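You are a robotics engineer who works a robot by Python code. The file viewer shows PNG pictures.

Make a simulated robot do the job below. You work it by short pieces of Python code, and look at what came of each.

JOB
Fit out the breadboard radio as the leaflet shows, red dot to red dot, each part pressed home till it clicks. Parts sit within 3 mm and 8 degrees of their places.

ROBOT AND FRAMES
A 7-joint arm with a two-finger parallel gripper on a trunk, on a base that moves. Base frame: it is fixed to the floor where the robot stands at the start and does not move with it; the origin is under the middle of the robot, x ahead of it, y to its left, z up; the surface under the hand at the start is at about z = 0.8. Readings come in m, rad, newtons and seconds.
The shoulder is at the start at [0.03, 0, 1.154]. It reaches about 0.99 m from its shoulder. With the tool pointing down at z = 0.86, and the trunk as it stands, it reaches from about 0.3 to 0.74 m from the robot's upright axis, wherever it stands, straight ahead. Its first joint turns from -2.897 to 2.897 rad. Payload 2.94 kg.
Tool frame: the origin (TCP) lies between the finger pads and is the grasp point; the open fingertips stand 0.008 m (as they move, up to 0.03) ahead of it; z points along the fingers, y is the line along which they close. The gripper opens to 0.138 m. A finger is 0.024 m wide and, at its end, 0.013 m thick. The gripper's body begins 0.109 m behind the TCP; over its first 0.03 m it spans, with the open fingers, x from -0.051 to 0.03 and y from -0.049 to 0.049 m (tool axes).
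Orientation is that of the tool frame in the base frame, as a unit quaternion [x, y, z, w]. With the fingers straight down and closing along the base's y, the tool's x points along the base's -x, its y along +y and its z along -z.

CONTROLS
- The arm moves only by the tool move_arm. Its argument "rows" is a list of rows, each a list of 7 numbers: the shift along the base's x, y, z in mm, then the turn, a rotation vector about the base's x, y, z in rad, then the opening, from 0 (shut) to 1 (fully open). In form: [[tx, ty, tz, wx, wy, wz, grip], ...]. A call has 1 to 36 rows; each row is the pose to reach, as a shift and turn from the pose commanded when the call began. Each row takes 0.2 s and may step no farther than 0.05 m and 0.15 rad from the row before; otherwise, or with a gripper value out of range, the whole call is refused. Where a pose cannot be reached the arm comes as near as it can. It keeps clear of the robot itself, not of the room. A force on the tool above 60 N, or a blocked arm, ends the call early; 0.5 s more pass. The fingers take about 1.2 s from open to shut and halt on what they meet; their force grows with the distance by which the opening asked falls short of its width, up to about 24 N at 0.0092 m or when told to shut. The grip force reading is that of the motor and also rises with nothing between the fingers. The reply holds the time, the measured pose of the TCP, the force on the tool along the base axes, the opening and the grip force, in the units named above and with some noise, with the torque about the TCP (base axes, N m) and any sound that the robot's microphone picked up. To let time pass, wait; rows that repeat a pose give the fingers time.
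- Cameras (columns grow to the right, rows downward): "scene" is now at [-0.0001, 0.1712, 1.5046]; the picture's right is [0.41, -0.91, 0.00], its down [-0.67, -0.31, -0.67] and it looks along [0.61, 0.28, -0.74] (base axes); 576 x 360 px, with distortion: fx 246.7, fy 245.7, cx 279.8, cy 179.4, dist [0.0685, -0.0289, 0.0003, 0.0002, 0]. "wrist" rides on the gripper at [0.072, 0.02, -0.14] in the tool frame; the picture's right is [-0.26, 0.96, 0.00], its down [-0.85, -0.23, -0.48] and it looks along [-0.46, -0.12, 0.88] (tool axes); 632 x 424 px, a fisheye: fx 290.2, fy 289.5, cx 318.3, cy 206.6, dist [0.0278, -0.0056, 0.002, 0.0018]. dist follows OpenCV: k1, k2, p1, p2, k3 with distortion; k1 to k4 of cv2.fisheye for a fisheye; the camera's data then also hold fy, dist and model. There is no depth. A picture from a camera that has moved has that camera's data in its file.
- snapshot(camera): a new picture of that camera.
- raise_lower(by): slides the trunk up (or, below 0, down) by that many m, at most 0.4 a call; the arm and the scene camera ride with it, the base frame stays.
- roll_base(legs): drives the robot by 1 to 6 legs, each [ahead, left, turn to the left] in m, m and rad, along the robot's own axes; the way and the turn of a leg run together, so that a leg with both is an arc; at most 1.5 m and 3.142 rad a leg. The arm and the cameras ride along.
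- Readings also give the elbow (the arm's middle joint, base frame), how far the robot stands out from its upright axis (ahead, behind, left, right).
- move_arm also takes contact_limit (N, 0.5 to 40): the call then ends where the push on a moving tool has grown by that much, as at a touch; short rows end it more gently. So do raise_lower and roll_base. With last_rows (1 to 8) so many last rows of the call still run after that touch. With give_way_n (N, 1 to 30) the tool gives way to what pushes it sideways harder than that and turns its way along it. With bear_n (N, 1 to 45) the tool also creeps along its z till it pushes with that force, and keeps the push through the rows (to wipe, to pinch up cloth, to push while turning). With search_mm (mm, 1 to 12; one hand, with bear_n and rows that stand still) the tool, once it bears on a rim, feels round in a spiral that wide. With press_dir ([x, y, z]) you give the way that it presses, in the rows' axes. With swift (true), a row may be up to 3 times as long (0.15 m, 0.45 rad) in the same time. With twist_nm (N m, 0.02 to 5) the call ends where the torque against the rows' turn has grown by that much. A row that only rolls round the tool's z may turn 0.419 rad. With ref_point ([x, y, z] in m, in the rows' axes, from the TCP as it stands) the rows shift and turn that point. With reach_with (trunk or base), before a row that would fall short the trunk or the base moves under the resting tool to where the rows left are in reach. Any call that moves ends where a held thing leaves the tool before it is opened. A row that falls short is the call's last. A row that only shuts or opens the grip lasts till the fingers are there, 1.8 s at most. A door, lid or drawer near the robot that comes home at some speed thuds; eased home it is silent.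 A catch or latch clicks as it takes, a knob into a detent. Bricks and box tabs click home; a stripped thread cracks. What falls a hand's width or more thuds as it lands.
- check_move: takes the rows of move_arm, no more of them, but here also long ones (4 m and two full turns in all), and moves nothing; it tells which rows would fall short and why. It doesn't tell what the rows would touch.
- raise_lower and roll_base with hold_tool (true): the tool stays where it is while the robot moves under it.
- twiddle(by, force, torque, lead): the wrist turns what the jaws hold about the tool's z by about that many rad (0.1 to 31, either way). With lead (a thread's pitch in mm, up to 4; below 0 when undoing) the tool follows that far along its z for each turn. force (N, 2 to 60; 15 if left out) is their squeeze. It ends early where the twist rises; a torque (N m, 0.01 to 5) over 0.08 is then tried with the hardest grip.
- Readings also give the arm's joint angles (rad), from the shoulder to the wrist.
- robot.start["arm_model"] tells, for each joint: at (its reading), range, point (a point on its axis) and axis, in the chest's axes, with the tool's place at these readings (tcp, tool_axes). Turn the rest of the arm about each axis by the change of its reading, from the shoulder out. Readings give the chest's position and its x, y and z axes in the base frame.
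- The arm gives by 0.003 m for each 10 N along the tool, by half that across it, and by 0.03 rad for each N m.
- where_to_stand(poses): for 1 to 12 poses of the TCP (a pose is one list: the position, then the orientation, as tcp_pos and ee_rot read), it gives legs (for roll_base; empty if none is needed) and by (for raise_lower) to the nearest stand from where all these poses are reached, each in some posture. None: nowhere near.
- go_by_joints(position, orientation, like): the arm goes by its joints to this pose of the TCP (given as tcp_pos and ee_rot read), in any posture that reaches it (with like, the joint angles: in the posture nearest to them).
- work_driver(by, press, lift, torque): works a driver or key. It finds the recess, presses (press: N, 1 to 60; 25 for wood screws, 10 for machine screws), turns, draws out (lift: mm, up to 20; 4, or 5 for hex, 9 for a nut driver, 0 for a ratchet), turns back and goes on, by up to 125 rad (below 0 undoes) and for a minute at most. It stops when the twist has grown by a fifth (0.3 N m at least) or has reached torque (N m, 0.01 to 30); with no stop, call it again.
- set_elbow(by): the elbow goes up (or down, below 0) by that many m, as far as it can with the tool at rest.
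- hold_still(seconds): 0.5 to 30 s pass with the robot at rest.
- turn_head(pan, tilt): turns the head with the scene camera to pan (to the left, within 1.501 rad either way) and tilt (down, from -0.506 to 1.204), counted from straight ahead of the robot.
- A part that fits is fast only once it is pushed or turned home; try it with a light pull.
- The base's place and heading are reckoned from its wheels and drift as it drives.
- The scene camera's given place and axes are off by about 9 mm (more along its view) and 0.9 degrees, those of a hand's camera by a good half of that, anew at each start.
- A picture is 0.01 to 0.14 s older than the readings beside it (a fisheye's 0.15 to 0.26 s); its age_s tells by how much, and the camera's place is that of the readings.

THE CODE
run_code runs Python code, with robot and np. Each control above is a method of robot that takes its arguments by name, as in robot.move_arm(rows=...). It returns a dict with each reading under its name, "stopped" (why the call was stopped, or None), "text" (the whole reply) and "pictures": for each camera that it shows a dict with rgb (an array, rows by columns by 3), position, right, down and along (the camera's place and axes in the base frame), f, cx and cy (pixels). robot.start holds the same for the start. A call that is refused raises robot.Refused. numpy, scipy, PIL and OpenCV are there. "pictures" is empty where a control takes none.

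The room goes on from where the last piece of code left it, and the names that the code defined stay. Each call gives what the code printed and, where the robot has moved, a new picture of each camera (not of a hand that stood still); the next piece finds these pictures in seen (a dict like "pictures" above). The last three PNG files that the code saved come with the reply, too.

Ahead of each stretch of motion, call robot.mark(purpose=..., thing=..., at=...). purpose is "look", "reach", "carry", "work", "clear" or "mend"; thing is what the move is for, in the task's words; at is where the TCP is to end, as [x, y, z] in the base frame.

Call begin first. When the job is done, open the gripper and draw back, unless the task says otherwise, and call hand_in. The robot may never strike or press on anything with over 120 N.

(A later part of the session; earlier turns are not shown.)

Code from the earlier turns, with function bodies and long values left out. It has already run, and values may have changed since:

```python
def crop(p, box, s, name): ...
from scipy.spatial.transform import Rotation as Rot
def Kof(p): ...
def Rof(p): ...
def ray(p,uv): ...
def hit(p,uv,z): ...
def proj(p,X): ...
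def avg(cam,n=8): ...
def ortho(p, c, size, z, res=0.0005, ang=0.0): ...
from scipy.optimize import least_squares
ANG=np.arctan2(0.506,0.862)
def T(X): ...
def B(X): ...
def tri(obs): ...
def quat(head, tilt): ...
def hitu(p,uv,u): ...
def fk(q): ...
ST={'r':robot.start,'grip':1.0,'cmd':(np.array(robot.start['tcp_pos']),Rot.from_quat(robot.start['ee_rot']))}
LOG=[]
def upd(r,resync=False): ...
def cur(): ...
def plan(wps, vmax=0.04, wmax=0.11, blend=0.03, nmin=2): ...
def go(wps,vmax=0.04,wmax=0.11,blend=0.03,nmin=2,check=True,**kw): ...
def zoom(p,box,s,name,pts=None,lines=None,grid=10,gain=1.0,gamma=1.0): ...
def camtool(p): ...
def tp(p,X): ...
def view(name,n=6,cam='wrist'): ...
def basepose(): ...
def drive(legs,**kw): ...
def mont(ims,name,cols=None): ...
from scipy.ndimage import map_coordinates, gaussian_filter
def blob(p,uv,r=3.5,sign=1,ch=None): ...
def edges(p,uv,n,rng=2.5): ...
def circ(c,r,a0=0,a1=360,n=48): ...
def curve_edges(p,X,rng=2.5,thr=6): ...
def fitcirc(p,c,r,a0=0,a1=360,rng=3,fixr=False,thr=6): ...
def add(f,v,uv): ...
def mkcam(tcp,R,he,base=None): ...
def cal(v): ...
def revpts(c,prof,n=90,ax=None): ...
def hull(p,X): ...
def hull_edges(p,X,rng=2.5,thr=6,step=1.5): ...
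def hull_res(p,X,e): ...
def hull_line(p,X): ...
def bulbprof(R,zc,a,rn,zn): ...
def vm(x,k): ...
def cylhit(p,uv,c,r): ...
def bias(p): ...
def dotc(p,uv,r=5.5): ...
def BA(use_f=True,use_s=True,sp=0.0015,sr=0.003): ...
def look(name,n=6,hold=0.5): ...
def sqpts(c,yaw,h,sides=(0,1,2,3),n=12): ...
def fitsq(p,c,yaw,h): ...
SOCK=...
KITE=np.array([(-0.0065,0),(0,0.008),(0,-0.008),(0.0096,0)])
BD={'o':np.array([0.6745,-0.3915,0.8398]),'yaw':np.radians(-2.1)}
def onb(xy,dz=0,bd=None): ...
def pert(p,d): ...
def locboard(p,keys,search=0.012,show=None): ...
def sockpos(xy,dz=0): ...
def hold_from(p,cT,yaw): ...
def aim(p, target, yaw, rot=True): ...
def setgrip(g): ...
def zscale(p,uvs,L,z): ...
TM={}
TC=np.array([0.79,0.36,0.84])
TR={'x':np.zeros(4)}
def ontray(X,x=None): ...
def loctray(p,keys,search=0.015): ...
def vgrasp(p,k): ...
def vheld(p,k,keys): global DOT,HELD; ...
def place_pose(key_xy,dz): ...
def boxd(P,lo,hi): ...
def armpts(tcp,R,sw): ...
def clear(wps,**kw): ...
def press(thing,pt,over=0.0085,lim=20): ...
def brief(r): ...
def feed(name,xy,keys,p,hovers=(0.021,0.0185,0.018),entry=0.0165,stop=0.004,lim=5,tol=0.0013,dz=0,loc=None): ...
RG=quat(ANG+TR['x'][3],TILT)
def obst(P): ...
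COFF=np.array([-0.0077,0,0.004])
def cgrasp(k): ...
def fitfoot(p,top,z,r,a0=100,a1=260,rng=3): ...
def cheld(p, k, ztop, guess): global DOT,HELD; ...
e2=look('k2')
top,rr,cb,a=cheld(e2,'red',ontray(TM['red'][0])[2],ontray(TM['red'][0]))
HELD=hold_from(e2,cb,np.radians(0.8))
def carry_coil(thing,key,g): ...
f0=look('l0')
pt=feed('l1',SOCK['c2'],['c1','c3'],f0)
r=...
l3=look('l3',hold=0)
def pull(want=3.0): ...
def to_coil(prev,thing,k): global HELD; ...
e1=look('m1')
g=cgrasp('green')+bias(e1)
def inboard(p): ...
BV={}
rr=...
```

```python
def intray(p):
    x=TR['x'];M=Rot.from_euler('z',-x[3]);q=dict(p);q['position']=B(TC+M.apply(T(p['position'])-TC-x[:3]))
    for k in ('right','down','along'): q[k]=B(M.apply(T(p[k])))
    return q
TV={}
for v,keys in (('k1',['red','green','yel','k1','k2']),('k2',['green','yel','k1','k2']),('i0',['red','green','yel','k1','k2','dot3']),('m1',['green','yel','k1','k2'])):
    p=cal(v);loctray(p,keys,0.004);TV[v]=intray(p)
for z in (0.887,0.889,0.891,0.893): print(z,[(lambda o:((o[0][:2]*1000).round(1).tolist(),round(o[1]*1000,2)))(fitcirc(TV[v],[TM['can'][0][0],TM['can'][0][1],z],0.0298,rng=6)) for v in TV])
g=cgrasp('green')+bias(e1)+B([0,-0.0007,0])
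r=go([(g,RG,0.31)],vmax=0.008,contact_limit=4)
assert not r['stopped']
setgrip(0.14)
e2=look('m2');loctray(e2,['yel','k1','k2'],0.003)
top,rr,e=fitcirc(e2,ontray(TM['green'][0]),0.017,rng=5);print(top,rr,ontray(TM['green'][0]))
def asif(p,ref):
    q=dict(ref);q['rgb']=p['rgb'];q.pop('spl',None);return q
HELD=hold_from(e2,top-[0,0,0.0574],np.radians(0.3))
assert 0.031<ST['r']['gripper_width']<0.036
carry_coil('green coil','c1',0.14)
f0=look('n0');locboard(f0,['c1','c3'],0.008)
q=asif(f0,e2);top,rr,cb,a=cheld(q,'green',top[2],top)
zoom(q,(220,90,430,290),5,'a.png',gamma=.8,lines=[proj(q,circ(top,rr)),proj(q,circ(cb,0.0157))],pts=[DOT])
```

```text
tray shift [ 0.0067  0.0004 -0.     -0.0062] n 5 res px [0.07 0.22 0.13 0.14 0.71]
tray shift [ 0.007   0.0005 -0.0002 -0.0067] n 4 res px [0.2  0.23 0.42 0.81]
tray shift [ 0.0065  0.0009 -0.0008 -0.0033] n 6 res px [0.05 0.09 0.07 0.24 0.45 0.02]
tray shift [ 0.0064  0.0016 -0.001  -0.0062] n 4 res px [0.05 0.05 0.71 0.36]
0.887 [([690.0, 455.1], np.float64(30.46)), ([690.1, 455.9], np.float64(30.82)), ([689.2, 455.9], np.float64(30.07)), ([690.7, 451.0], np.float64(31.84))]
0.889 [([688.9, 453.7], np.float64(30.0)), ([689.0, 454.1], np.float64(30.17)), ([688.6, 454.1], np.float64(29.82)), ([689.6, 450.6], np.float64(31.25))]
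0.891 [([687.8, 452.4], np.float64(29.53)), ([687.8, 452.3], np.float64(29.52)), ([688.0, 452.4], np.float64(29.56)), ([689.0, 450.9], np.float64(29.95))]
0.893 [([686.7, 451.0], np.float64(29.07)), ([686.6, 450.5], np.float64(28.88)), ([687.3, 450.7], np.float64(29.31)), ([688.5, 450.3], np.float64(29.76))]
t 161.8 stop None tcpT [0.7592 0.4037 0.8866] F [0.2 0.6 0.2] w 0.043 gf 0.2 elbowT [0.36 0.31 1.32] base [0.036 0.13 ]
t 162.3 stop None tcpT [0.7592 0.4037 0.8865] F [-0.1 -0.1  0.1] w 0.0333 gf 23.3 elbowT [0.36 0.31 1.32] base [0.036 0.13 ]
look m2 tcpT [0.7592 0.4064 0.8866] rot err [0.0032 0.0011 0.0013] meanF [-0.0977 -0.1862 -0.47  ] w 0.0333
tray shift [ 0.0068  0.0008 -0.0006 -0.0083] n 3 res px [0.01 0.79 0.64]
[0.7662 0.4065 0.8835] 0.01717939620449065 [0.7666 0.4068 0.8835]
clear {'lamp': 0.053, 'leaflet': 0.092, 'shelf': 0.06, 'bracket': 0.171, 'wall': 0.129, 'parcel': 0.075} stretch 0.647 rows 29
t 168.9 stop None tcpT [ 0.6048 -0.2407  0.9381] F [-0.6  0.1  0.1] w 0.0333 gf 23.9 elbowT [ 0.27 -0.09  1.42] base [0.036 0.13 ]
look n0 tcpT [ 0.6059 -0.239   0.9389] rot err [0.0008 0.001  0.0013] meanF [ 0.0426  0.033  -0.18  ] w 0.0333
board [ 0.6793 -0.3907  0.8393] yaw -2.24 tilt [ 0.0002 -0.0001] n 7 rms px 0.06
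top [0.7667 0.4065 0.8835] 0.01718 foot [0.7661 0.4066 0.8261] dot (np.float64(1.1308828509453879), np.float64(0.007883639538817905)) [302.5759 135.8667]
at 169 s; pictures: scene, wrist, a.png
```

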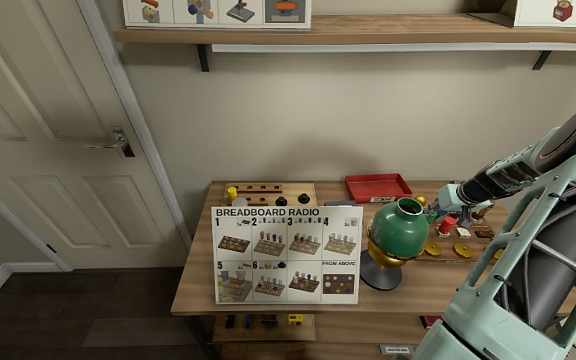

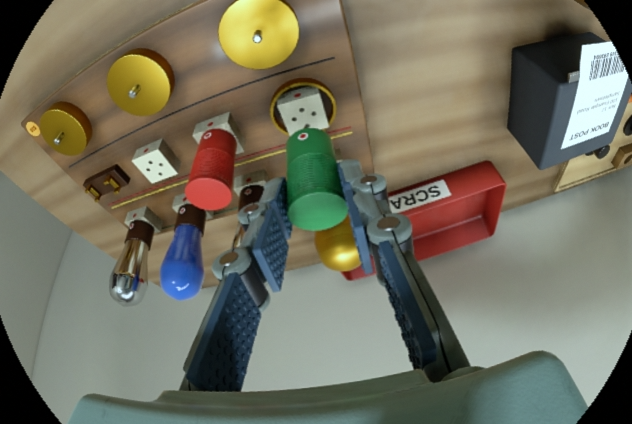

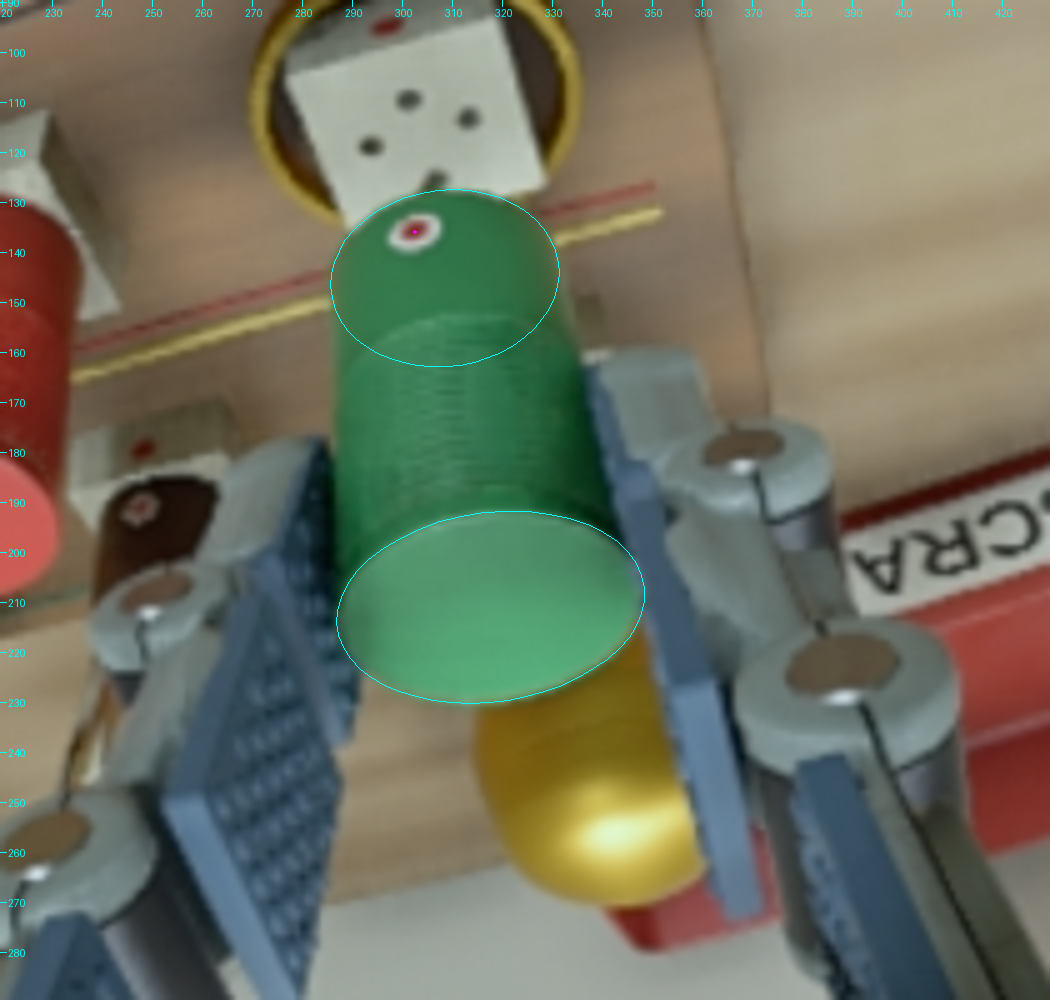

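```python
HELD=hold_from(e2,cb,np.radians(0.5))
DISC={'dL':(-0.146,0.138),'dM':(-0.146,0.038),'dR':(-0.146,-0.062)}
x=np.r_[np.array(list(DISC.values())).ravel(),-0.003,0.0266]
for rg in (2.5,1.2):
    E=[]
    for v,p in BV.items():
        for i,k in enumerate(DISC):
            c=np.array([x[2*i],x[2*i+1],x[6]]);d=c-T(p['position']);a=np.degrees(np.arctan2(d[1],d[0]))
            e=curve_edges(p,circ(c,x[7],a-85,a+85),rg,10)
            if len(e)>20: E.append((p,i,e))
    s=least_squares(lambda x:np.concatenate([(np.linalg.norm(T(hit(p,e,x[6]))[:,:2]-x[2*i:2*i+2],axis=1)-x[7])*1000 for p,i,e in E]),x,x_scale=.001,loss='cauchy',f_scale=.2);x=s.x
print(x*1000,np.median(abs(s.fun)));DZ,DR=x[6:8];DISCM={k:x[2*i:2*i+2].copy() for i,k in enumerate(DISC)}
def locboard2(p,keys,discs=('dL','dM','dR'),extra=(),search=0.004):
    C=[(np.r_[DISCM[k],DZ],DR,85) for k in discs]+list(extra)
    M=np.concatenate([KITE+SOCK[k] for k in keys]) if keys else np.zeros((0,2))
    g=gaussian_filter(p['rgb'].astype(float),(1,1,0));gm=np.minimum(np.sqrt((np.gradient(g,axis=0)**2+np.gradient(g,axis=1)**2).sum(2)),25)
    g=p['rgb'].astype(float).min(2);dog=gaussian_filter(g,3.5)-gaussian_filter(g,1.0);dog*=gaussian_filter(g,3.5)>90
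    def arc(x,c,r,h,n=48):
        cc=onb(c[:2],c[2],{'o':x[:3],'yaw':x[3]})[0];d=cc-T(p['position']);a=np.degrees(np.arctan2(d[1],d[0]));return circ(cc,r,a-h,a+h,n)
    x=np.r_[BD['o'],BD['yaw'],0,0];X0=np.concatenate([arc(x,*c,n=20) for c in C]);best=(-1e9,)
    for du in np.arange(-search,search+1e-6,0.0007):
        for dv in np.arange(-search,search+1e-6,0.0007):
            uv=proj(p,X0+B([du,dv,0]));sc=map_coordinates(gm,[uv[:,1],uv[:,0]],order=1).sum()
            if len(M): uv=proj(p,B(onb(M)+[du,dv,0]));sc+=2*map_coordinates(dog,[uv[:,1],uv[:,0]],order=1).sum()
            if sc>best[0]: best=(sc,du,dv)
    x[:2]+=best[1:];xp=x.copy()
    for it in range(3):
        q=pert(p,[x[4],x[5],0]);E=[curve_edges(q,arc(x,*c),(2.5,1.5,1.2)[it],10) for c in C]
        ok=np.zeros(0,bool);ob=np.zeros((0,2))
        if len(M):
            uv=proj(q,B(onb(M,0,{'o':x[:3],'yaw':x[3]})));ok=(uv[:,1]>4)&(uv[:,0]>4)&(uv[:,0]<627)&(uv[:,1]<400);ob=uv.copy()
            for i in np.where(ok)[0]: ob[i]=blob(p,uv[i],0.0032*290/np.linalg.norm(B(onb(M[i]))[0]-p['position']),-1)
            ok&=(np.linalg.norm(ob-uv,axis=1)<(3,1.2,0.7)[it])&(map_coordinates(dog,[ob[:,1],ob[:,0]],order=1)>20)
        def f(x):
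            q=pert(p,[x[4],x[5],0]);bd={'o':x[:3],'yaw':x[3]};r=[x[4:]/0.002,[(x[2]-0.839)/0.0015,(x[3]-xp[3])/0.01]]
            for (c,rr,h),e in zip(C,E):
                if len(e)>5: cc=onb(c[:2],c[2],bd)[0];r.append((np.linalg.norm(T(hit(q,e,cc[2]))[:,:2]-cc[:2],axis=1)-rr)/0.0004)
            if ok.any(): r.append(((proj(q,B(onb(M[ok],0,bd)))-ob[ok])/0.15).ravel())
            return np.concatenate(r)
        s=least_squares(f,x,x_scale=.001,loss='cauchy' if it else 'soft_l1');x=s.x
    d=Rot.from_rotvec([-x[4],-x[5],0]);c=T(p['position']);BD['o']=c+d.apply(x[:3]-c);BD['yaw']=x[3];BD['tilt']=d
    print('board',BD['o'],'yaw',round(np.degrees(x[3]),2),'tilt',x[4:],'holes',ok.sum(),'edges',[len(e) for e in E],'med',round(float(np.median(abs(s.fun))),2))
locboard(f0,['c1','c3'],0.003);print(sockpos(SOCK['c1']));locboard2(f0,['c1','c3']);print(sockpos(SOCK['c1']))
pt=feed('n1',SOCK['c1'],None,f0,loc=lambda p:locboard2(p,['c3']))
if pt is not None:
    r=press('green coil',pt)
    if r.get('heard'): pull()
```

```text
[-145.9708  137.9632 -145.798    38.1143 -145.7043  -61.7948   -1.8117   26.379 ] 0.1232674539657641
board [ 0.6793 -0.3907  0.8393] yaw -2.24 tilt [ 0.0002 -0.0001] n 7 rms px 0.06
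[ 0.6132 -0.24    0.8393]
board [ 0.6792 -0.3905  0.8395] yaw -2.24 tilt [-0.0007  0.    ] holes 7 edges [48, 48, 48] med 0.29
[ 0.613  -0.2398  0.8396]
  foot now [ 0.6127 -0.2391  0.8783] target [ 0.613  -0.2398  0.8396] turn [-0.0009 -0.001  -0.0064]
t 170.6 stop None tcpT [ 0.6075 -0.2425  0.9207] F [ 0.1 -0.4 -1.1] w 0.0333 gf 23.4 elbowT [ 0.27 -0.09  1.4 ] base [0.036 0.13 ]
look n1_0 tcpT [ 0.6061 -0.241   0.9206] rot err [0.0016 0.0008 0.0023] meanF [-0.0022  0.2332  0.08  ] w 0.0333
board [ 0.678  -0.3904  0.8392] yaw -2.15 tilt [-0.0032 -0.0001] holes 4 edges [48, 48, 48] med 0.24
  foot now [ 0.6129 -0.241   0.86  ] target [ 0.6116 -0.2398  0.8397] turn [-0.0016 -0.0008 -0.0058]
err [-0.0012  0.0012 -0.0203]
t 172.1 stop None tcpT [ 0.6047 -0.2416  0.9198] F [-0.4  0.7 -0.4] w 0.0333 gf 24.0 elbowT [ 0.27 -0.09  1.4 ] base [0.036 0.13 ]
look n1_1 tcpT [ 0.6054 -0.2395  0.918 ] rot err [0.0008 0.0018 0.0011] meanF [-0.1716 -0.3515  0.    ] w 0.0333
board [ 0.6788 -0.3903  0.8388] yaw -2.21 tilt [-0.003  -0.0004] holes 4 edges [48, 48, 48] med 0.28
  foot now [ 0.6121 -0.2395  0.8574] target [ 0.6125 -0.2396  0.8393] turn [-0.0008 -0.0018 -0.0056]
err [ 0.0004 -0.0001 -0.0181]
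t 174.5 stop None tcpT [ 0.6052 -0.2437  0.9056] F [ 0.1  0.4 -0.6] w 0.0333 gf 23.6 elbowT [ 0.28 -0.1   1.39] base [0.036 0.13 ]
t 176.5 stop None tcpT [ 0.606  -0.2421  0.8996] F [ 0.5  1.3 12.7] w 0.0333 gf 23.9 elbowT [ 0.28 -0.1   1.39] base [0.036 0.13 ]
   !! ['heard: snap']
t 178.0 stop None tcpT [ 0.606  -0.2421  0.8996] F [ 2.9 -1.2 -3. ] w 0.0333 gf 24.2 elbowT [ 0.28 -0.1   1.39] base [0.036 0.13 ]
rose 0.0
at 178 s; pictures: scene, wrist
```

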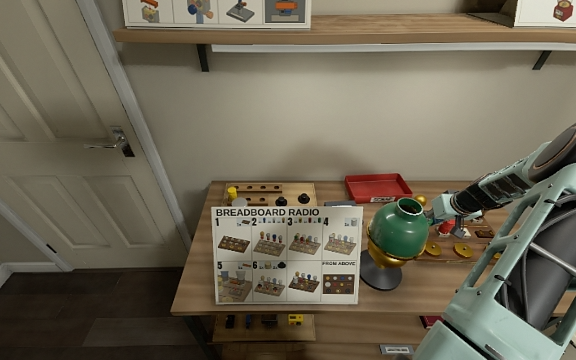

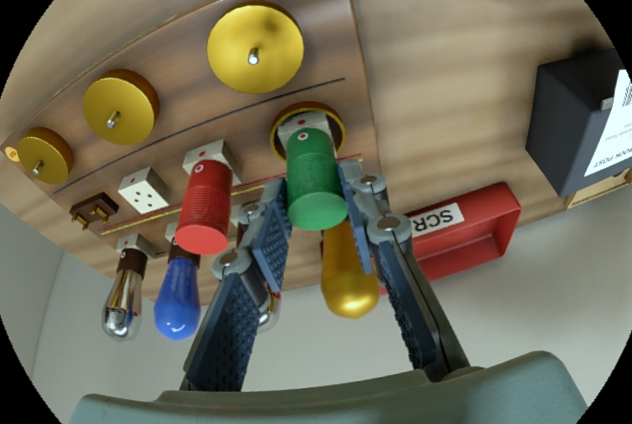

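```python
n3=look('n3',hold=0);locboard2(n3,['c3']);BV['n3']=inboard(n3)
locboard2(cal('n0'),['c1','c3']);BV['n0']=inboard(cal('n0'))
TM['can']=(np.array([0.6878,0.4524,0.891]),0.02953)
to_coil('green coil','yellow coil','yel')
e1=look('o1');loctray(e1,['yel','k1','k2','can'],0.005)
g=cgrasp('yel')+bias(e1);print('to go',RG.inv().apply(g-ST['cmd'][0]))
zoom(e1,(160,0,420,220),5,'a.png',lines=[proj(e1,circ(ontray(TM[k][0]),TM[k][1])) for k in ('yel','can')])
```

```text
look n3 tcpT [ 0.6052 -0.2375  0.8982] rot err [-0.0002 -0.0003  0.0028] meanF [-0.1716 -0.3515  0.    ] w 0.0333
board [ 0.6778 -0.3878  0.8382] yaw -2.12 tilt [-0.0024  0.    ] holes 4 edges [48, 48, 45] med 0.27
board [ 0.6792 -0.3905  0.8395] yaw -2.24 tilt [-0.0007  0.    ] holes 7 edges [48, 48, 48] med 0.29
t 179.0 stop None tcpT [ 0.6062 -0.2414  0.9014] F [ 0.4 -0.3 -0.7] w 0.0429 gf 0.1 elbowT [ 0.28 -0.1   1.39] base [0.036 0.13 ]
clear {'lamp': 0.055, 'leaflet': 0.066, 'shelf': 0.081, 'bracket': 0.183, 'wall': 0.133, 'parcel': 0.103} stretch 0.675 rows 27
t 184.6 stop None tcpT [0.7439 0.4658 0.9199] F [ 1.1  1.  -1.3] w 0.0429 gf 0.1 elbowT [0.34 0.34 1.32] base [0.036 0.13 ]
look o1 tcpT [0.7442 0.4669 0.9199] rot err [ 0.0052 -0.0008 -0.0032] meanF [ 0.0934 -0.078   0.02  ] w 0.0429
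tray shift [ 0.009  -0.001  -0.0038 -0.0199] n 4 res px [0.06 0.34 1.75 0.85]
to go [-0.0016 -0.0014  0.0397]
at 185 s; pictures: scene, wrist, a.png
```

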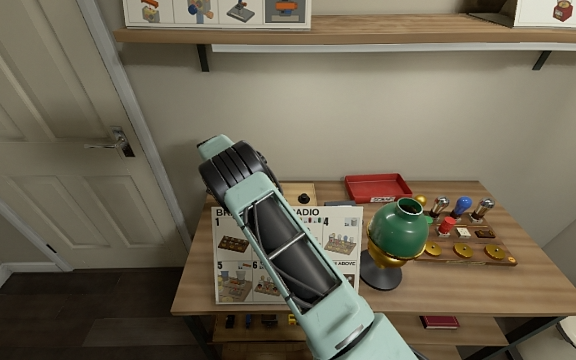

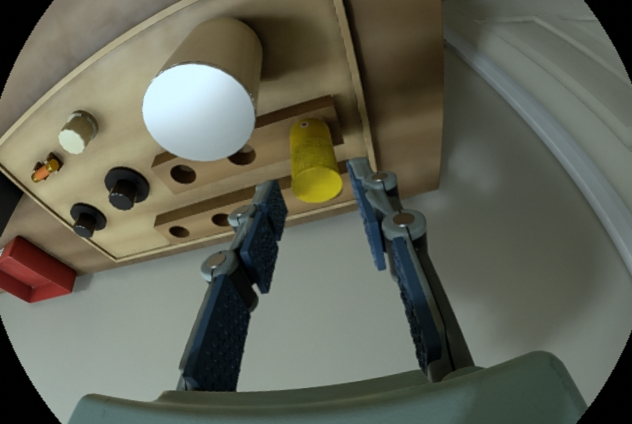

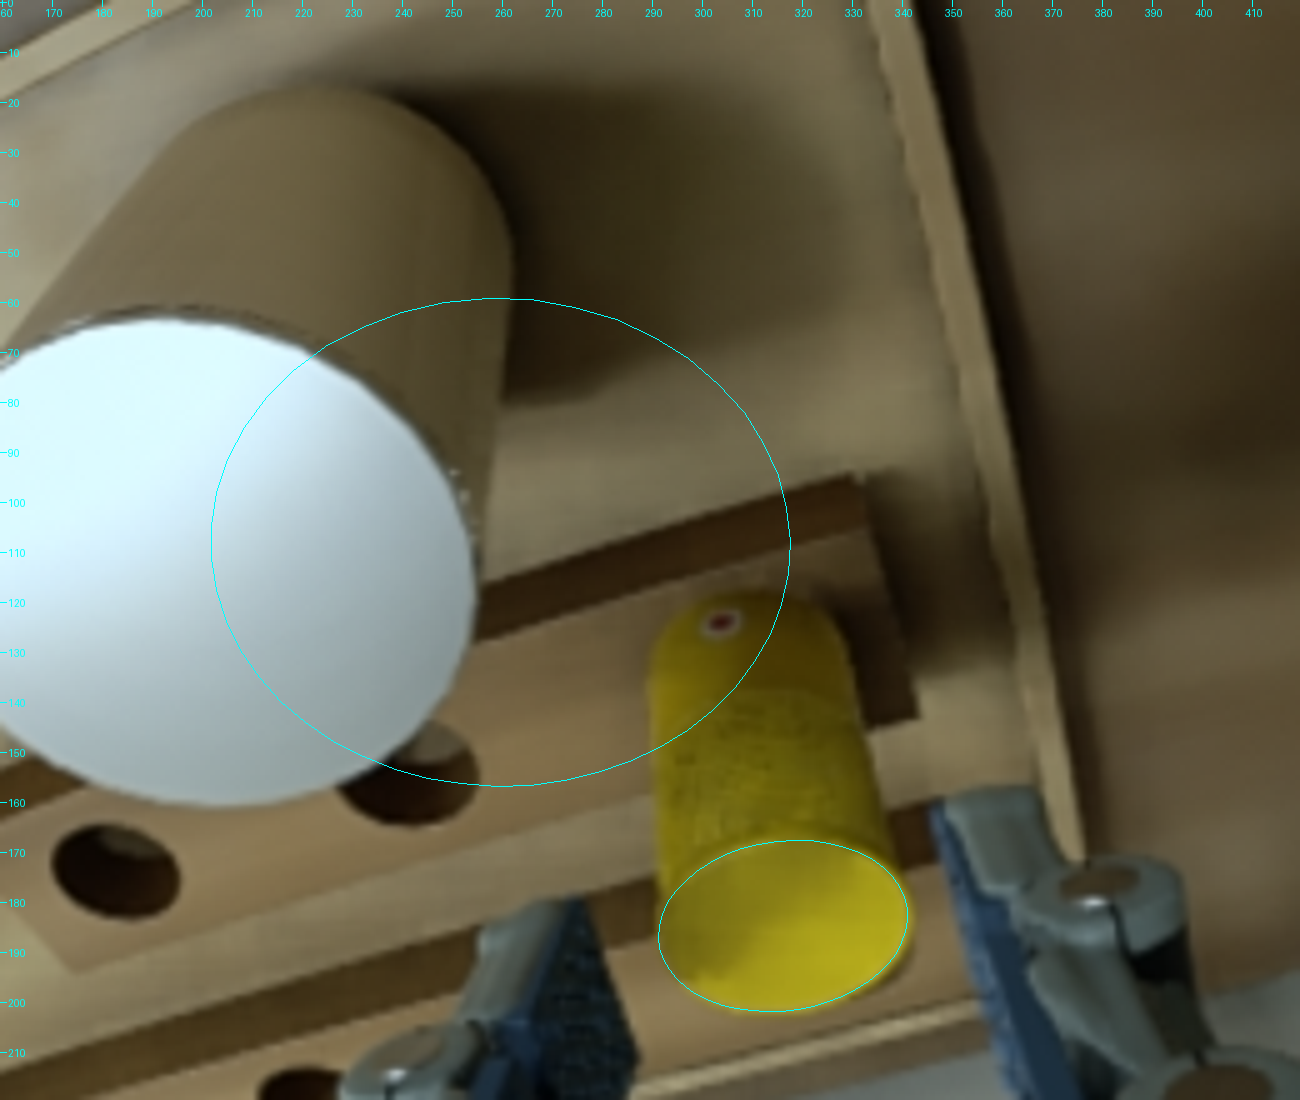

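```python
for v,uv in (('k1',(483,52)),('k2',(519,58)),('m1',(315,70)),('m2',None),('o1',(199,111))):
    p=cal(v);c0=T(hit(p,[uv],0.8905))[0] if uv else c
    c,rr,e=fitcirc(p,c0,0.0296,rng=6);print(v,c,round(rr,4),round(e,2))
TR['x']=np.array([0.0066,0.001,-0.0005,-0.006])
loctray(e1,['yel','k1','k2'],0.004)
print(fitcirc(e1,ontray(TM['yel'][0]),0.017))
CAN=c.copy()
g=cgrasp('yel')+bias(e1);print('to go',RG.inv().apply(g-ST['cmd'][0]))
print([ (l['time_s'],l.get('heard'),l['stopped']) for l in LOG if l.get('heard') or l['stopped']])
S5=view('S5',6,'scene');zoom(S5,(200,160,520,310),4.5,'a.png',grid=0)
```

```text
k1 [0.6953 0.4537 0.8905] 0.0296 0.08
k2 [0.6952 0.4537 0.8905] 0.0299 0.1
m1 [0.6862 0.4257 0.8905] 0.0293 0.11
m2 [0.6866 0.4246 0.8905] 0.0295 0.07
o1 [0.6869 0.424  0.8905] 0.0293 0.08
tray shift [ 0.0079 -0.0004 -0.0017 -0.0097] n 3 res px [0.02 1.64 0.2 ]
(array([0.7673, 0.4658, 0.8823]), np.float64(0.01738402138966679), np.float64(0.18249592893124222))
to go [-0.0004 -0.001   0.037 ]
[(38.9, 'snap', None), (66.5, 'snap', None), (94.6, 'snap', None), (126.2, 'snap', None), (150.7, 'snap', None), (176.5, 'snap', None)]
at 185 s; pictures: a.png
```

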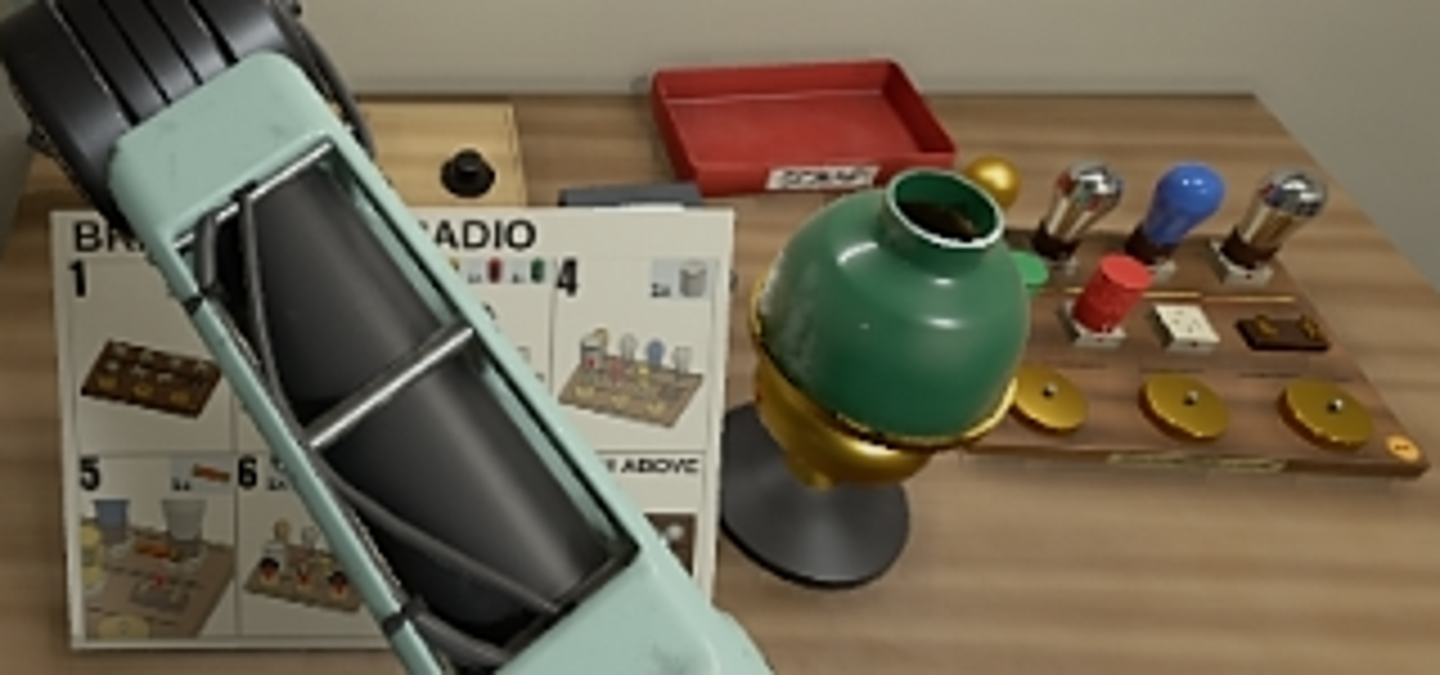

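```python
top,rr,e=fitcirc(e1,[0.766,0.466,0.8835],0.017)
g=B(top+COFF)+bias(e1)
r=go([(g,RG,0.31)],vmax=0.008,contact_limit=4)
assert not r['stopped']
setgrip(0.14)
e2=look('o2');top,rr,cb,a=cheld(e2,'yel',0.8835,top)
HELD=hold_from(e2,cb,np.radians(0.5*(a[0]-0.6)+0.5*0.3))
assert 0.031<ST['r']['gripper_width']<0.036
carry_coil('yellow coil','c3',0.14)
f0=look('p0');locboard2(f0,['c3'],search=0.008);print('dot shift',dotc(f0,DOT,7.5)-DOT)
q=asif(f0,e2);top,rr,cb,a=cheld(q,'yel',top[2],top)
zoom(f0,(100,0,500,260),3.7,'a.png',grid=20,lines=[proj(q,circ(top,rr)),proj(q,circ(cb,0.0157))]+[proj(f0,circ(sockpos(DISCM[k],DZ),DR)) for k in DISCM],pts=[DOT]+list(proj(f0,B([sockpos(k) for k in KITE+SOCK['c3']]))))
```

```text
t 187.3 stop None tcpT [0.758  0.4631 0.8862] F [ 0.7  0.  -0.5] w 0.0429 gf 0.0 elbowT [0.36 0.34 1.28] base [0.036 0.13 ]
t 187.8 stop None tcpT [0.7576 0.4631 0.8863] F [ 0.   0.2 -0.3] w 0.0331 gf 23.9 elbowT [0.36 0.34 1.28] base [0.036 0.13 ]
look o2 tcpT [0.7582 0.4651 0.8849] rot err [ 0.0025  0.0004 -0.0022] meanF [-0.0013 -0.2195 -0.15  ] w 0.0331
top [0.7635 0.465  0.8835] 0.01708 foot [0.7637 0.4655 0.8261] dot (np.float64(1.1163416418918228), np.float64(0.007963699782817912)) [302.594  135.8814]
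clear {'lamp': 0.066, 'leaflet': 0.084, 'shelf': 0.06, 'bracket': 0.156, 'wall': 0.131, 'parcel': 0.079} stretch 0.673 rows 35
t 195.4 stop None tcpT [ 0.6017 -0.3873  0.9396] F [0.2 0.1 0. ] w 0.0331 gf 24.1 elbowT [ 0.27 -0.15  1.33] base [0.036 0.13 ]
look p0 tcpT [ 0.6014 -0.3854  0.9388] rot err [-0.0005 -0.0002 -0.0038] meanF [ 0.1157 -0.0795 -0.46  ] w 0.0331
board [ 0.6786 -0.3905  0.8395] yaw -2.21 tilt [-0.0002  0.0002] holes 4 edges [22, 44, 48] med 0.17
dot shift [-0.0728 -0.15  ]
top [0.7636 0.4654 0.8835] 0.01695 foot [0.7637 0.4655 0.8261] dot (np.float64(1.3429823385589135), np.float64(0.007701700586754373)) [302.5231 135.7294]
at 196 s; pictures: scene, wrist, a.png
```

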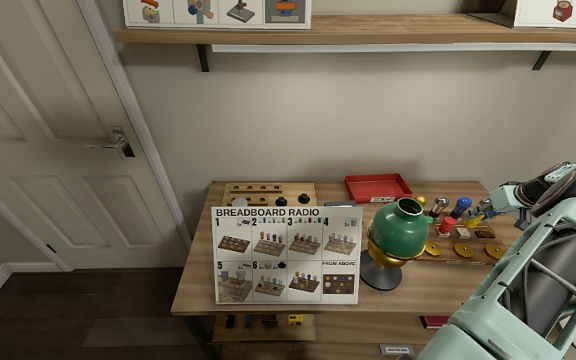

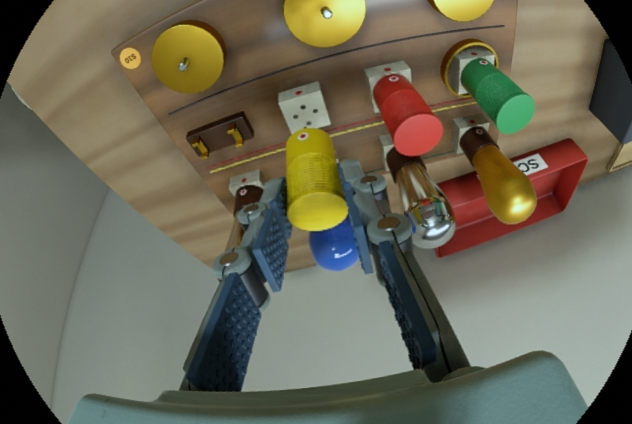

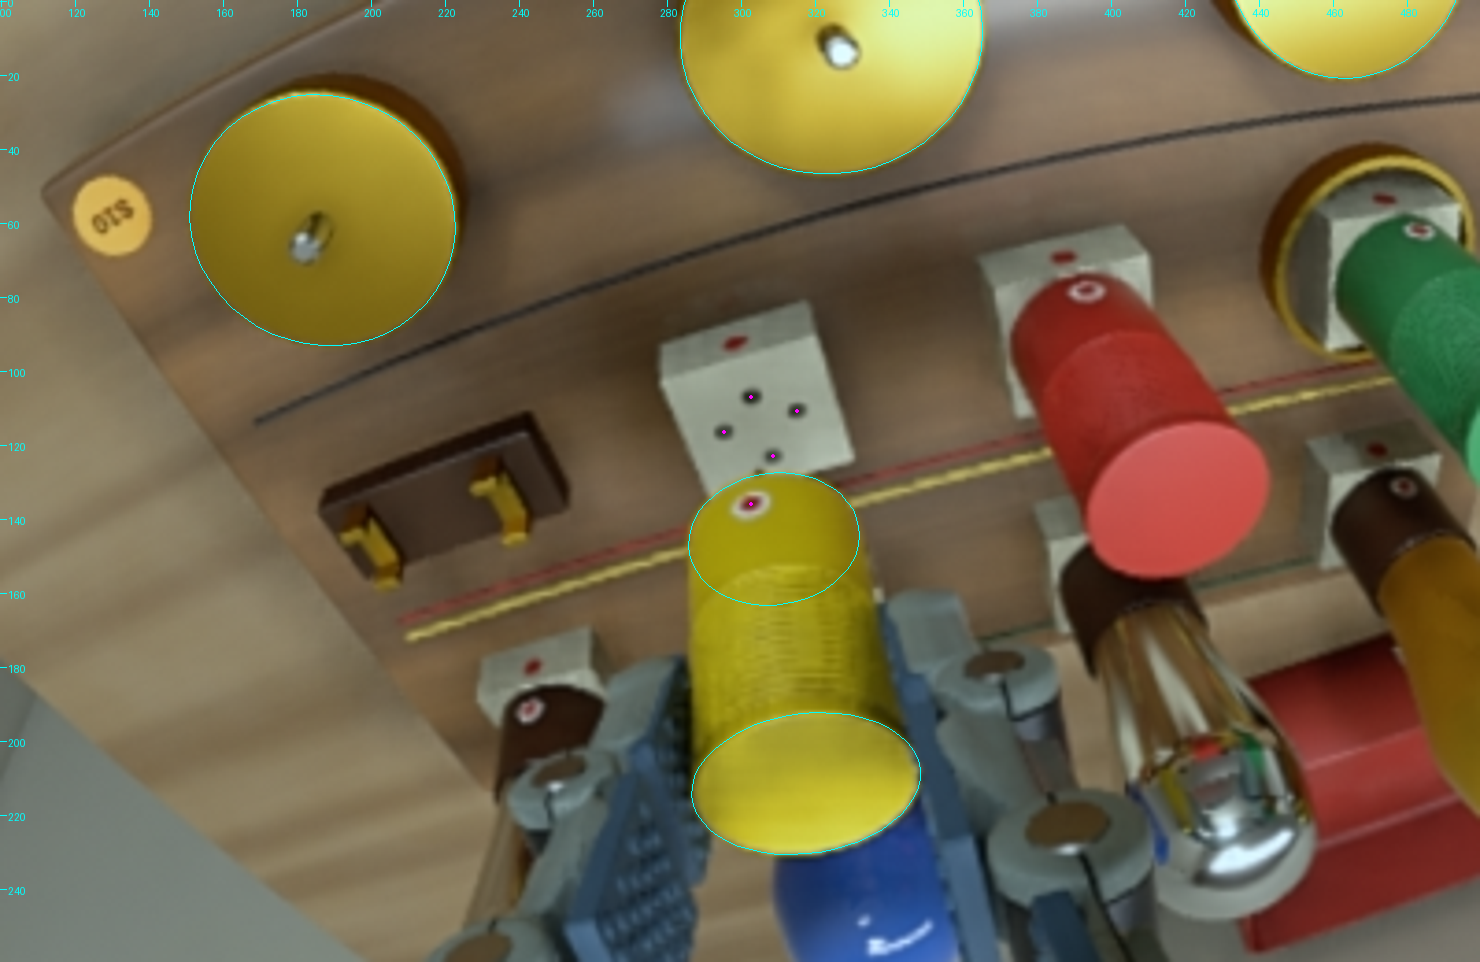

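```python
BV['p0']=inboard(f0)
for k in ('c1','c2'):
    print(k,[fitcirc(BV[v],np.r_[SOCK[k],0.0574],0.017)[:2] for v in (('p0',) if k=='c1' else ('p0','n3','n0'))])
CT_={k:(np.r_[SOCK[k],0.0574],0.017,179) for k in ('c1','c2','c3')}
pt=feed('p1',SOCK['c3'],None,f0,loc=lambda p:locboard2(p,['c3']))
if pt is not None:
    r=press('yellow coil',pt)
    if r.get('heard'): pull()
```

```text
c1 [(array([-0.0716,  0.1483,  0.0574]), np.float64(0.016858902374723123))]
c2 [(array([-0.0714,  0.0732,  0.0574]), np.float64(0.01700228988015452)), (array([-0.0717,  0.0725,  0.0574]), np.float64(0.017091744145264532)), (array([-0.0714,  0.0726,  0.0574]), np.float64(0.01706169914082277))]
  foot now [ 0.607  -0.3853  0.88  ] target [ 0.6068 -0.3847  0.8395] turn [0.0005 0.0002 0.0042]
t 197.3 stop None tcpT [ 0.6022 -0.3867  0.919 ] F [ 0.2 -0.4 -0.5] w 0.0331 gf 23.8 elbowT [ 0.28 -0.14  1.31] base [0.036 0.13 ]
look p1_0 tcpT [ 0.6024 -0.3843  0.9192] rot err [ 0.0017  0.0004 -0.0049] meanF [-0.0315  0.0649 -0.5   ] w 0.0331
board [ 0.6791 -0.3907  0.8401] yaw -2.34 tilt [-0.0007  0.0004] holes 1 edges [25, 47, 48] med 0.22
  foot now [ 0.6079 -0.3841  0.8604] target [ 0.6073 -0.3848  0.8401] turn [-0.0017 -0.0004  0.0031]
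err [-0.0006 -0.0007 -0.0204]
t 200.0 stop None tcpT [ 0.6013 -0.3866  0.9021] F [ 0.1 -0.9  0.1] w 0.0331 gf 23.6 elbowT [ 0.28 -0.15  1.3 ] base [0.036 0.13 ]
t 202.0 stop None tcpT [ 0.6007 -0.3859  0.8997] F [-4.8  2.9 13.5] w 0.0331 gf 24.1 elbowT [ 0.28 -0.15  1.3 ] base [0.036 0.13 ]
   !! ['heard: snap']
t 203.5 stop None tcpT [ 0.6007 -0.3859  0.8998] F [-0.4  0.6 -1.8] w 0.0331 gf 23.8 elbowT [ 0.28 -0.15  1.3 ] base [0.036 0.13 ]
rose 0.0001
at 204 s; pictures: scene, wrist
```

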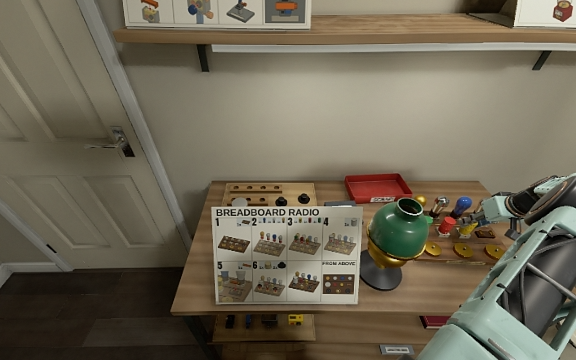

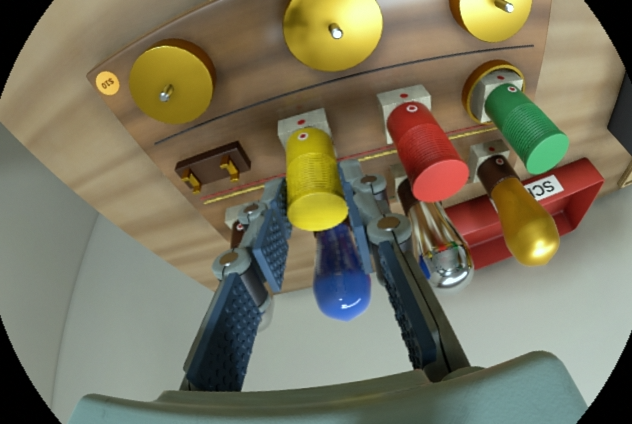

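```python
p3=look('p3',hold=0);locboard2(p3,[],extra=[CT_['c1'],CT_['c2']]);BV['p3']=inboard(p3)
robot.mark(purpose="clear",thing="yellow coil",at=list(map(float,ST['cmd'][0]+B([0,0,0.08]))))
setgrip(0.31);HELD=None
RC=quat(ANG,0.2)
p0,Rt=ST['cmd'];KOFF=np.array([-0.003,0,0.001]);g=B(CAN+KOFF+[0,-0.002,0])
wps=[(p0+B([-0.003,0,0.10]),Rt,0.31),(B([0.68,-0.20,1.02]),Rt,0.4),(B([0.72,-0.07,1.02]),quat(ANG,0.35),0.5),(g-RC.apply([0,0,0.10])+B([0.005,-0.02,0]),RC,0.56),(g-RC.apply([0,0,0.05]),RC,0.56)]
assert clear(wps+[(g,RC,0.56)],vmax=0.038,blend=0.025)>0.025
robot.mark(purpose="reach",thing="shield can",at=list(map(float,g)))
go(wps,vmax=0.038,blend=0.025)
e1=look('q1');c,rr,e=fitcirc(e1,CAN,0.0296,rng=6);print(c,rr,e)
# ring round the first coil socket
for z in (-0.012,-0.009,-0.006):
    print(z,[(v,(lambda o:((o[0][:2]*1000).round(1).tolist(),round(o[1]*1000,2)))(fitcirc(BV[v],np.r_[SOCK['c1'],z],0.029,rng=2))) for v in ('f0','f2','l0','n0')])
zoom(BV['l3'],(360,60,460,150),10,'a.png',lines=[proj(BV['l3'],circ(np.r_[SOCK['c1'],z],0.0285)) for z in (-0.010,-0.018)])
zoom(e1,(200,90,440,280),5,'b.png',lines=[proj(e1,circ(c,rr)),proj(e1,circ([c[0],c[1],0.808],0.030))],gamma=.8)
```

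```text
look p3 tcpT [ 0.6001 -0.386   0.8989] rot err [-0.003  -0.003  -0.0019] meanF [-0.0315  0.0649 -0.5   ] w 0.0331
board [ 0.6778 -0.392   0.8405] yaw -2.17 tilt [-0.0003  0.0083] holes 0 edges [30, 48, 48, 48, 48] med 0.45
t 204.2 stop None tcpT [ 0.6013 -0.3869  0.8997] F [-0.4  0.2 -0.8] w 0.0428 gf 0.1 elbowT [ 0.28 -0.15  1.3 ] base [0.036 0.13 ]
clear {'lamp': 0.06, 'leaflet': 0.038, 'shelf': 0.073, 'bracket': 0.199, 'wall': 0.175, 'parcel': 0.099} stretch 0.667 rows 29
t 210.2 stop None tcpT [0.6746 0.4219 0.9394] F [-0.1 -0.6  0.4] w 0.0779 gf 0.0 elbowT [0.33 0.31 1.38] base [0.036 0.13 ]
look q1 tcpT [0.6761 0.4248 0.9391] rot err [ 0.0008 -0.0035 -0.0023] meanF [ 0.1487 -0.1221 -0.17  ] w 0.0779
[0.6871 0.4249 0.8905] 0.02920564226741554 0.14671530425237367
-0.012 [('f0', ([-72.7, 148.2], np.float64(26.45))), ('f2', ([-72.2, 148.0], np.float64(26.38))), ('l0', ([-73.2, 147.4], np.float64(26.71))), ('n0', ([-73.6, 148.2], np.float64(26.5)))]
-0.009 [('f0', ([-73.4, 148.6], np.float64(26.09))), ('f2', ([-73.0, 148.2], np.float64(26.08))), ('l0', ([-75.0, 146.7], np.float64(26.33))), ('n0', ([-75.3, 148.6], np.float64(26.17)))]
-0.006 [('f0', ([-72.3, 148.2], np.float64(26.55))), ('f2', ([-72.2, 148.1], np.float64(26.47))), ('l0', ([-73.3, 147.5], np.float64(25.89))), ('n0', ([-74.0, 148.6], np.float64(25.11)))]
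at 211 s; pictures: scene, wrist, a.png, b.png
```

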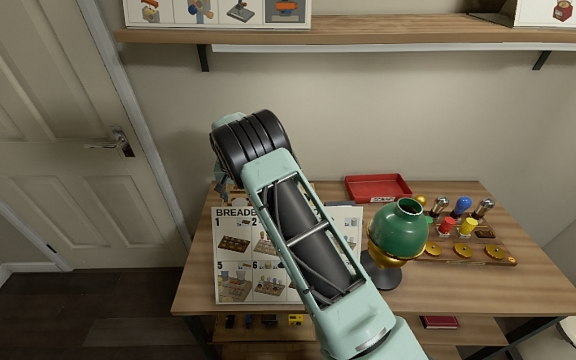

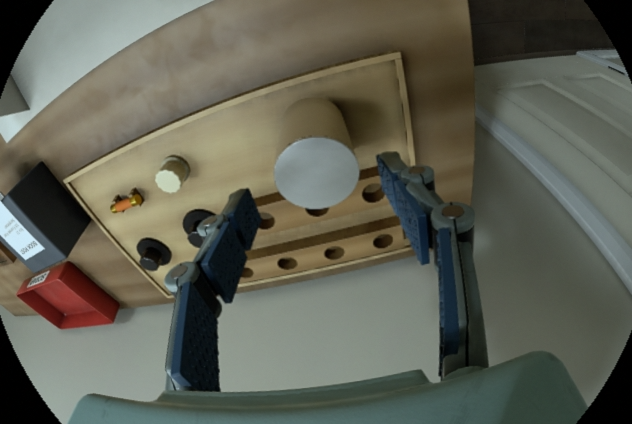

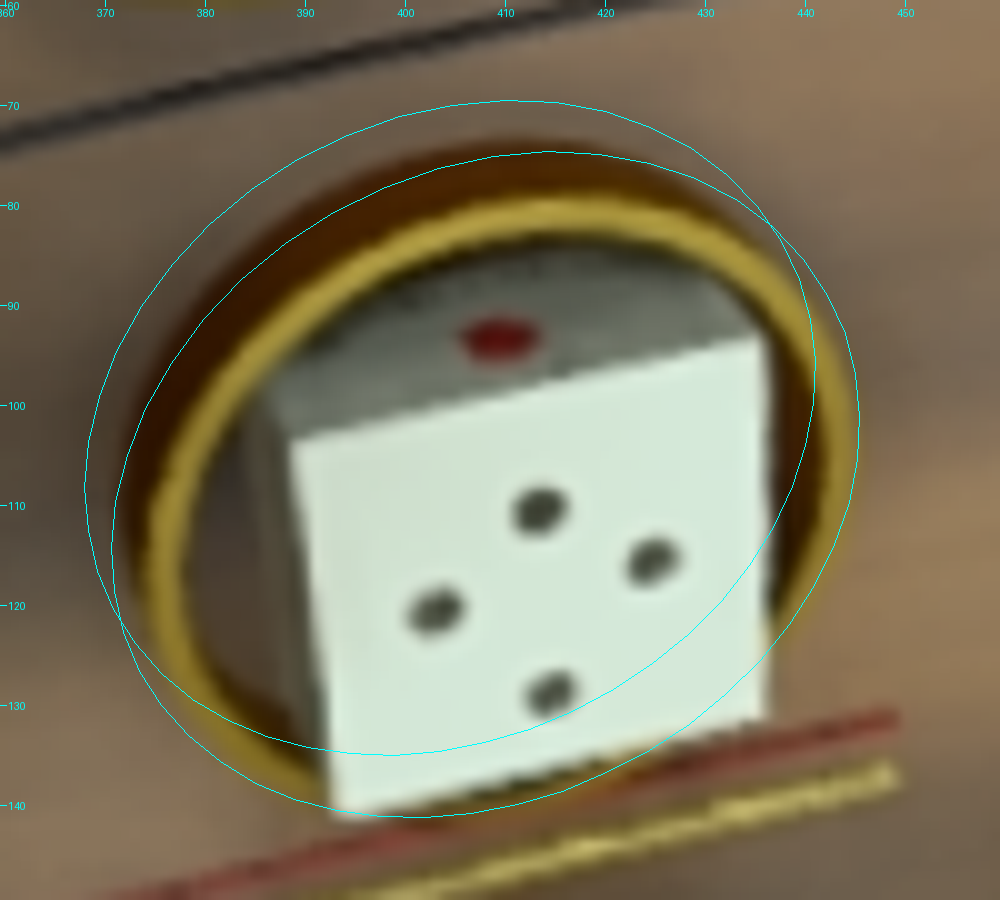

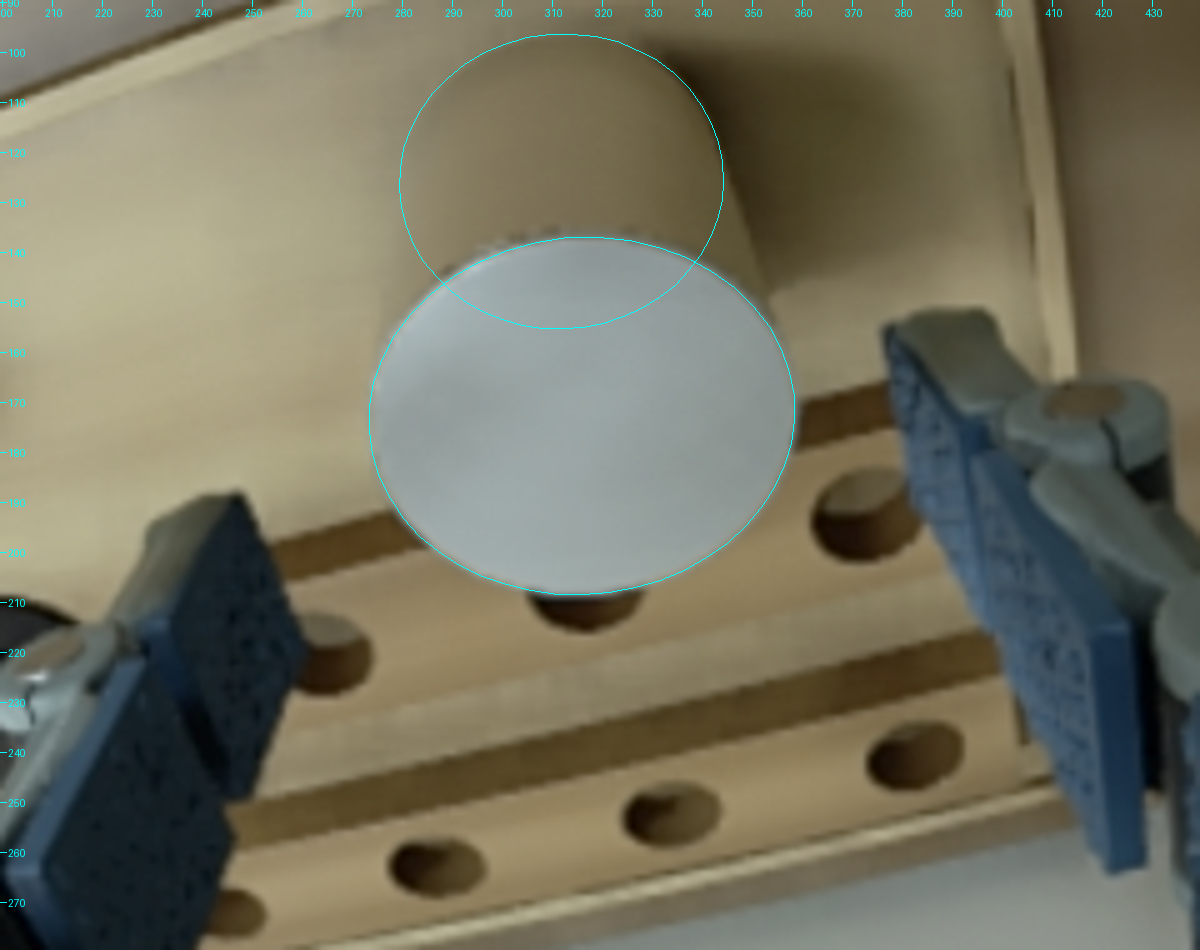

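```python
CT_={k:(np.r_[SOCK[k],0.058],0.0169,179) for k in ('c1','c2','c3')}
CAN=c.copy();g=B(CAN+KOFF)+bias(e1)
r=go([(g,RC,0.52)],vmax=0.008,contact_limit=4)
assert not r['stopped']
setgrip(0.33)
e2=look('q2');top,rr,e=fitcirc(e2,CAN,0.0293,rng=6);print(top,rr,e)
HELD=hold_from(e2,[top[0],top[1],0.808],BD['yaw'])
assert 0.056<ST['r']['gripper_width']<0.064
pa,Ra=place_pose(SOCK['c1'],0.072)
robot.mark(purpose="carry",thing="shield can",at=list(map(float,pa-[0,0,0.088])))
p0=ST['cmd'][0]
wps=[(p0+B([0,0,0.05]),RC,0.33),(p0+B([0.005,-0.04,0.11]),RC,0.33),(B([0.675,-0.07,1.04]),Ra,0.33),(B([0.625,-0.17,1.045]),Ra,0.33),(pa+[0,0,0.045],Ra,0.33),(pa,Ra,0.33)]
assert clear(wps+[(pa-[0,0,0.095],Ra,0.33)],vmax=0.035,blend=0.025)>0.025
go(wps,vmax=0.035,blend=0.025)
f0=look('r0');locboard2(f0,[],extra=[CT_['c2'],CT_['c3']],search=0.008)
q=asif(f0,e2);t2_,r2,e=fitcirc(q,top,0.0293,rng=3);b2,rb2,eb=fitcirc(q,[top[0],top[1],0.808],0.030,105,255,rng=3);print(t2_,r2,e,b2,rb2,eb)
aim(f0,sockpos(SOCK['c1'],-0.016),BD['yaw'],False)
zoom(f0,(100,0,500,280),3.7,'a.png',grid=20,lines=[proj(q,circ(t2_,r2)),proj(q,circ(b2,rb2))]+[proj(f0,circ(sockpos(DISCM[k],DZ),DR)) for k in DISCM]+[proj(f0,circ(sockpos(SOCK[k],0.058),0.017)) for k in CT_])
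```

```text
t 213.2 stop None tcpT [0.682  0.4233 0.8923] F [-0.4  0.3  1. ] w 0.0718 gf 0.0 elbowT [0.35 0.31 1.34] base [0.036 0.13 ]
t 214.0 stop None tcpT [0.6821 0.4232 0.8924] F [0.3 0.2 0.1] w 0.0577 gf 23.7 elbowT [0.35 0.31 1.34] base [0.036 0.13 ]
look q2 tcpT [0.6815 0.4253 0.892 ] rot err [ 0.0003  0.0013 -0.0027] meanF [ 0.402   0.1119 -0.03  ] w 0.0577
[0.687  0.4253 0.8905] 0.02950299334314391 0.1044672061388096
clear {'lamp': 0.055, 'leaflet': 0.043, 'shelf': 0.049, 'bracket': 0.185, 'wall': 0.197, 'parcel': 0.049} stretch 0.635 rows 28
t 220.2 stop None tcpT [ 0.6039 -0.243   0.9956] F [ 0.   0.  -0.7] w 0.0577 gf 23.7 elbowT [ 0.31 -0.04  1.42] base [0.036 0.13 ]
look r0 tcpT [ 0.605  -0.242   0.9953] rot err [ 0.0002 -0.0019 -0.0006] meanF [-0.0542 -0.0726 -0.31  ] w 0.0577
board [ 0.6793 -0.3906  0.8391] yaw -2.13 tilt [-0.0015  0.0004] holes 0 edges [48, 48, 48, 48, 48] med 0.29
[0.6871 0.4254 0.8905] 0.029483895762557343 0.11182453761362891 [0.686  0.4257 0.808 ] 0.02912901796348294 0.1905243820004912
  foot now [ 0.6107 -0.242   0.9113] target [ 0.6129 -0.24    0.8233] turn [-0.0002  0.0019  0.0012]
at 221 s; pictures: scene, wrist, a.png
```

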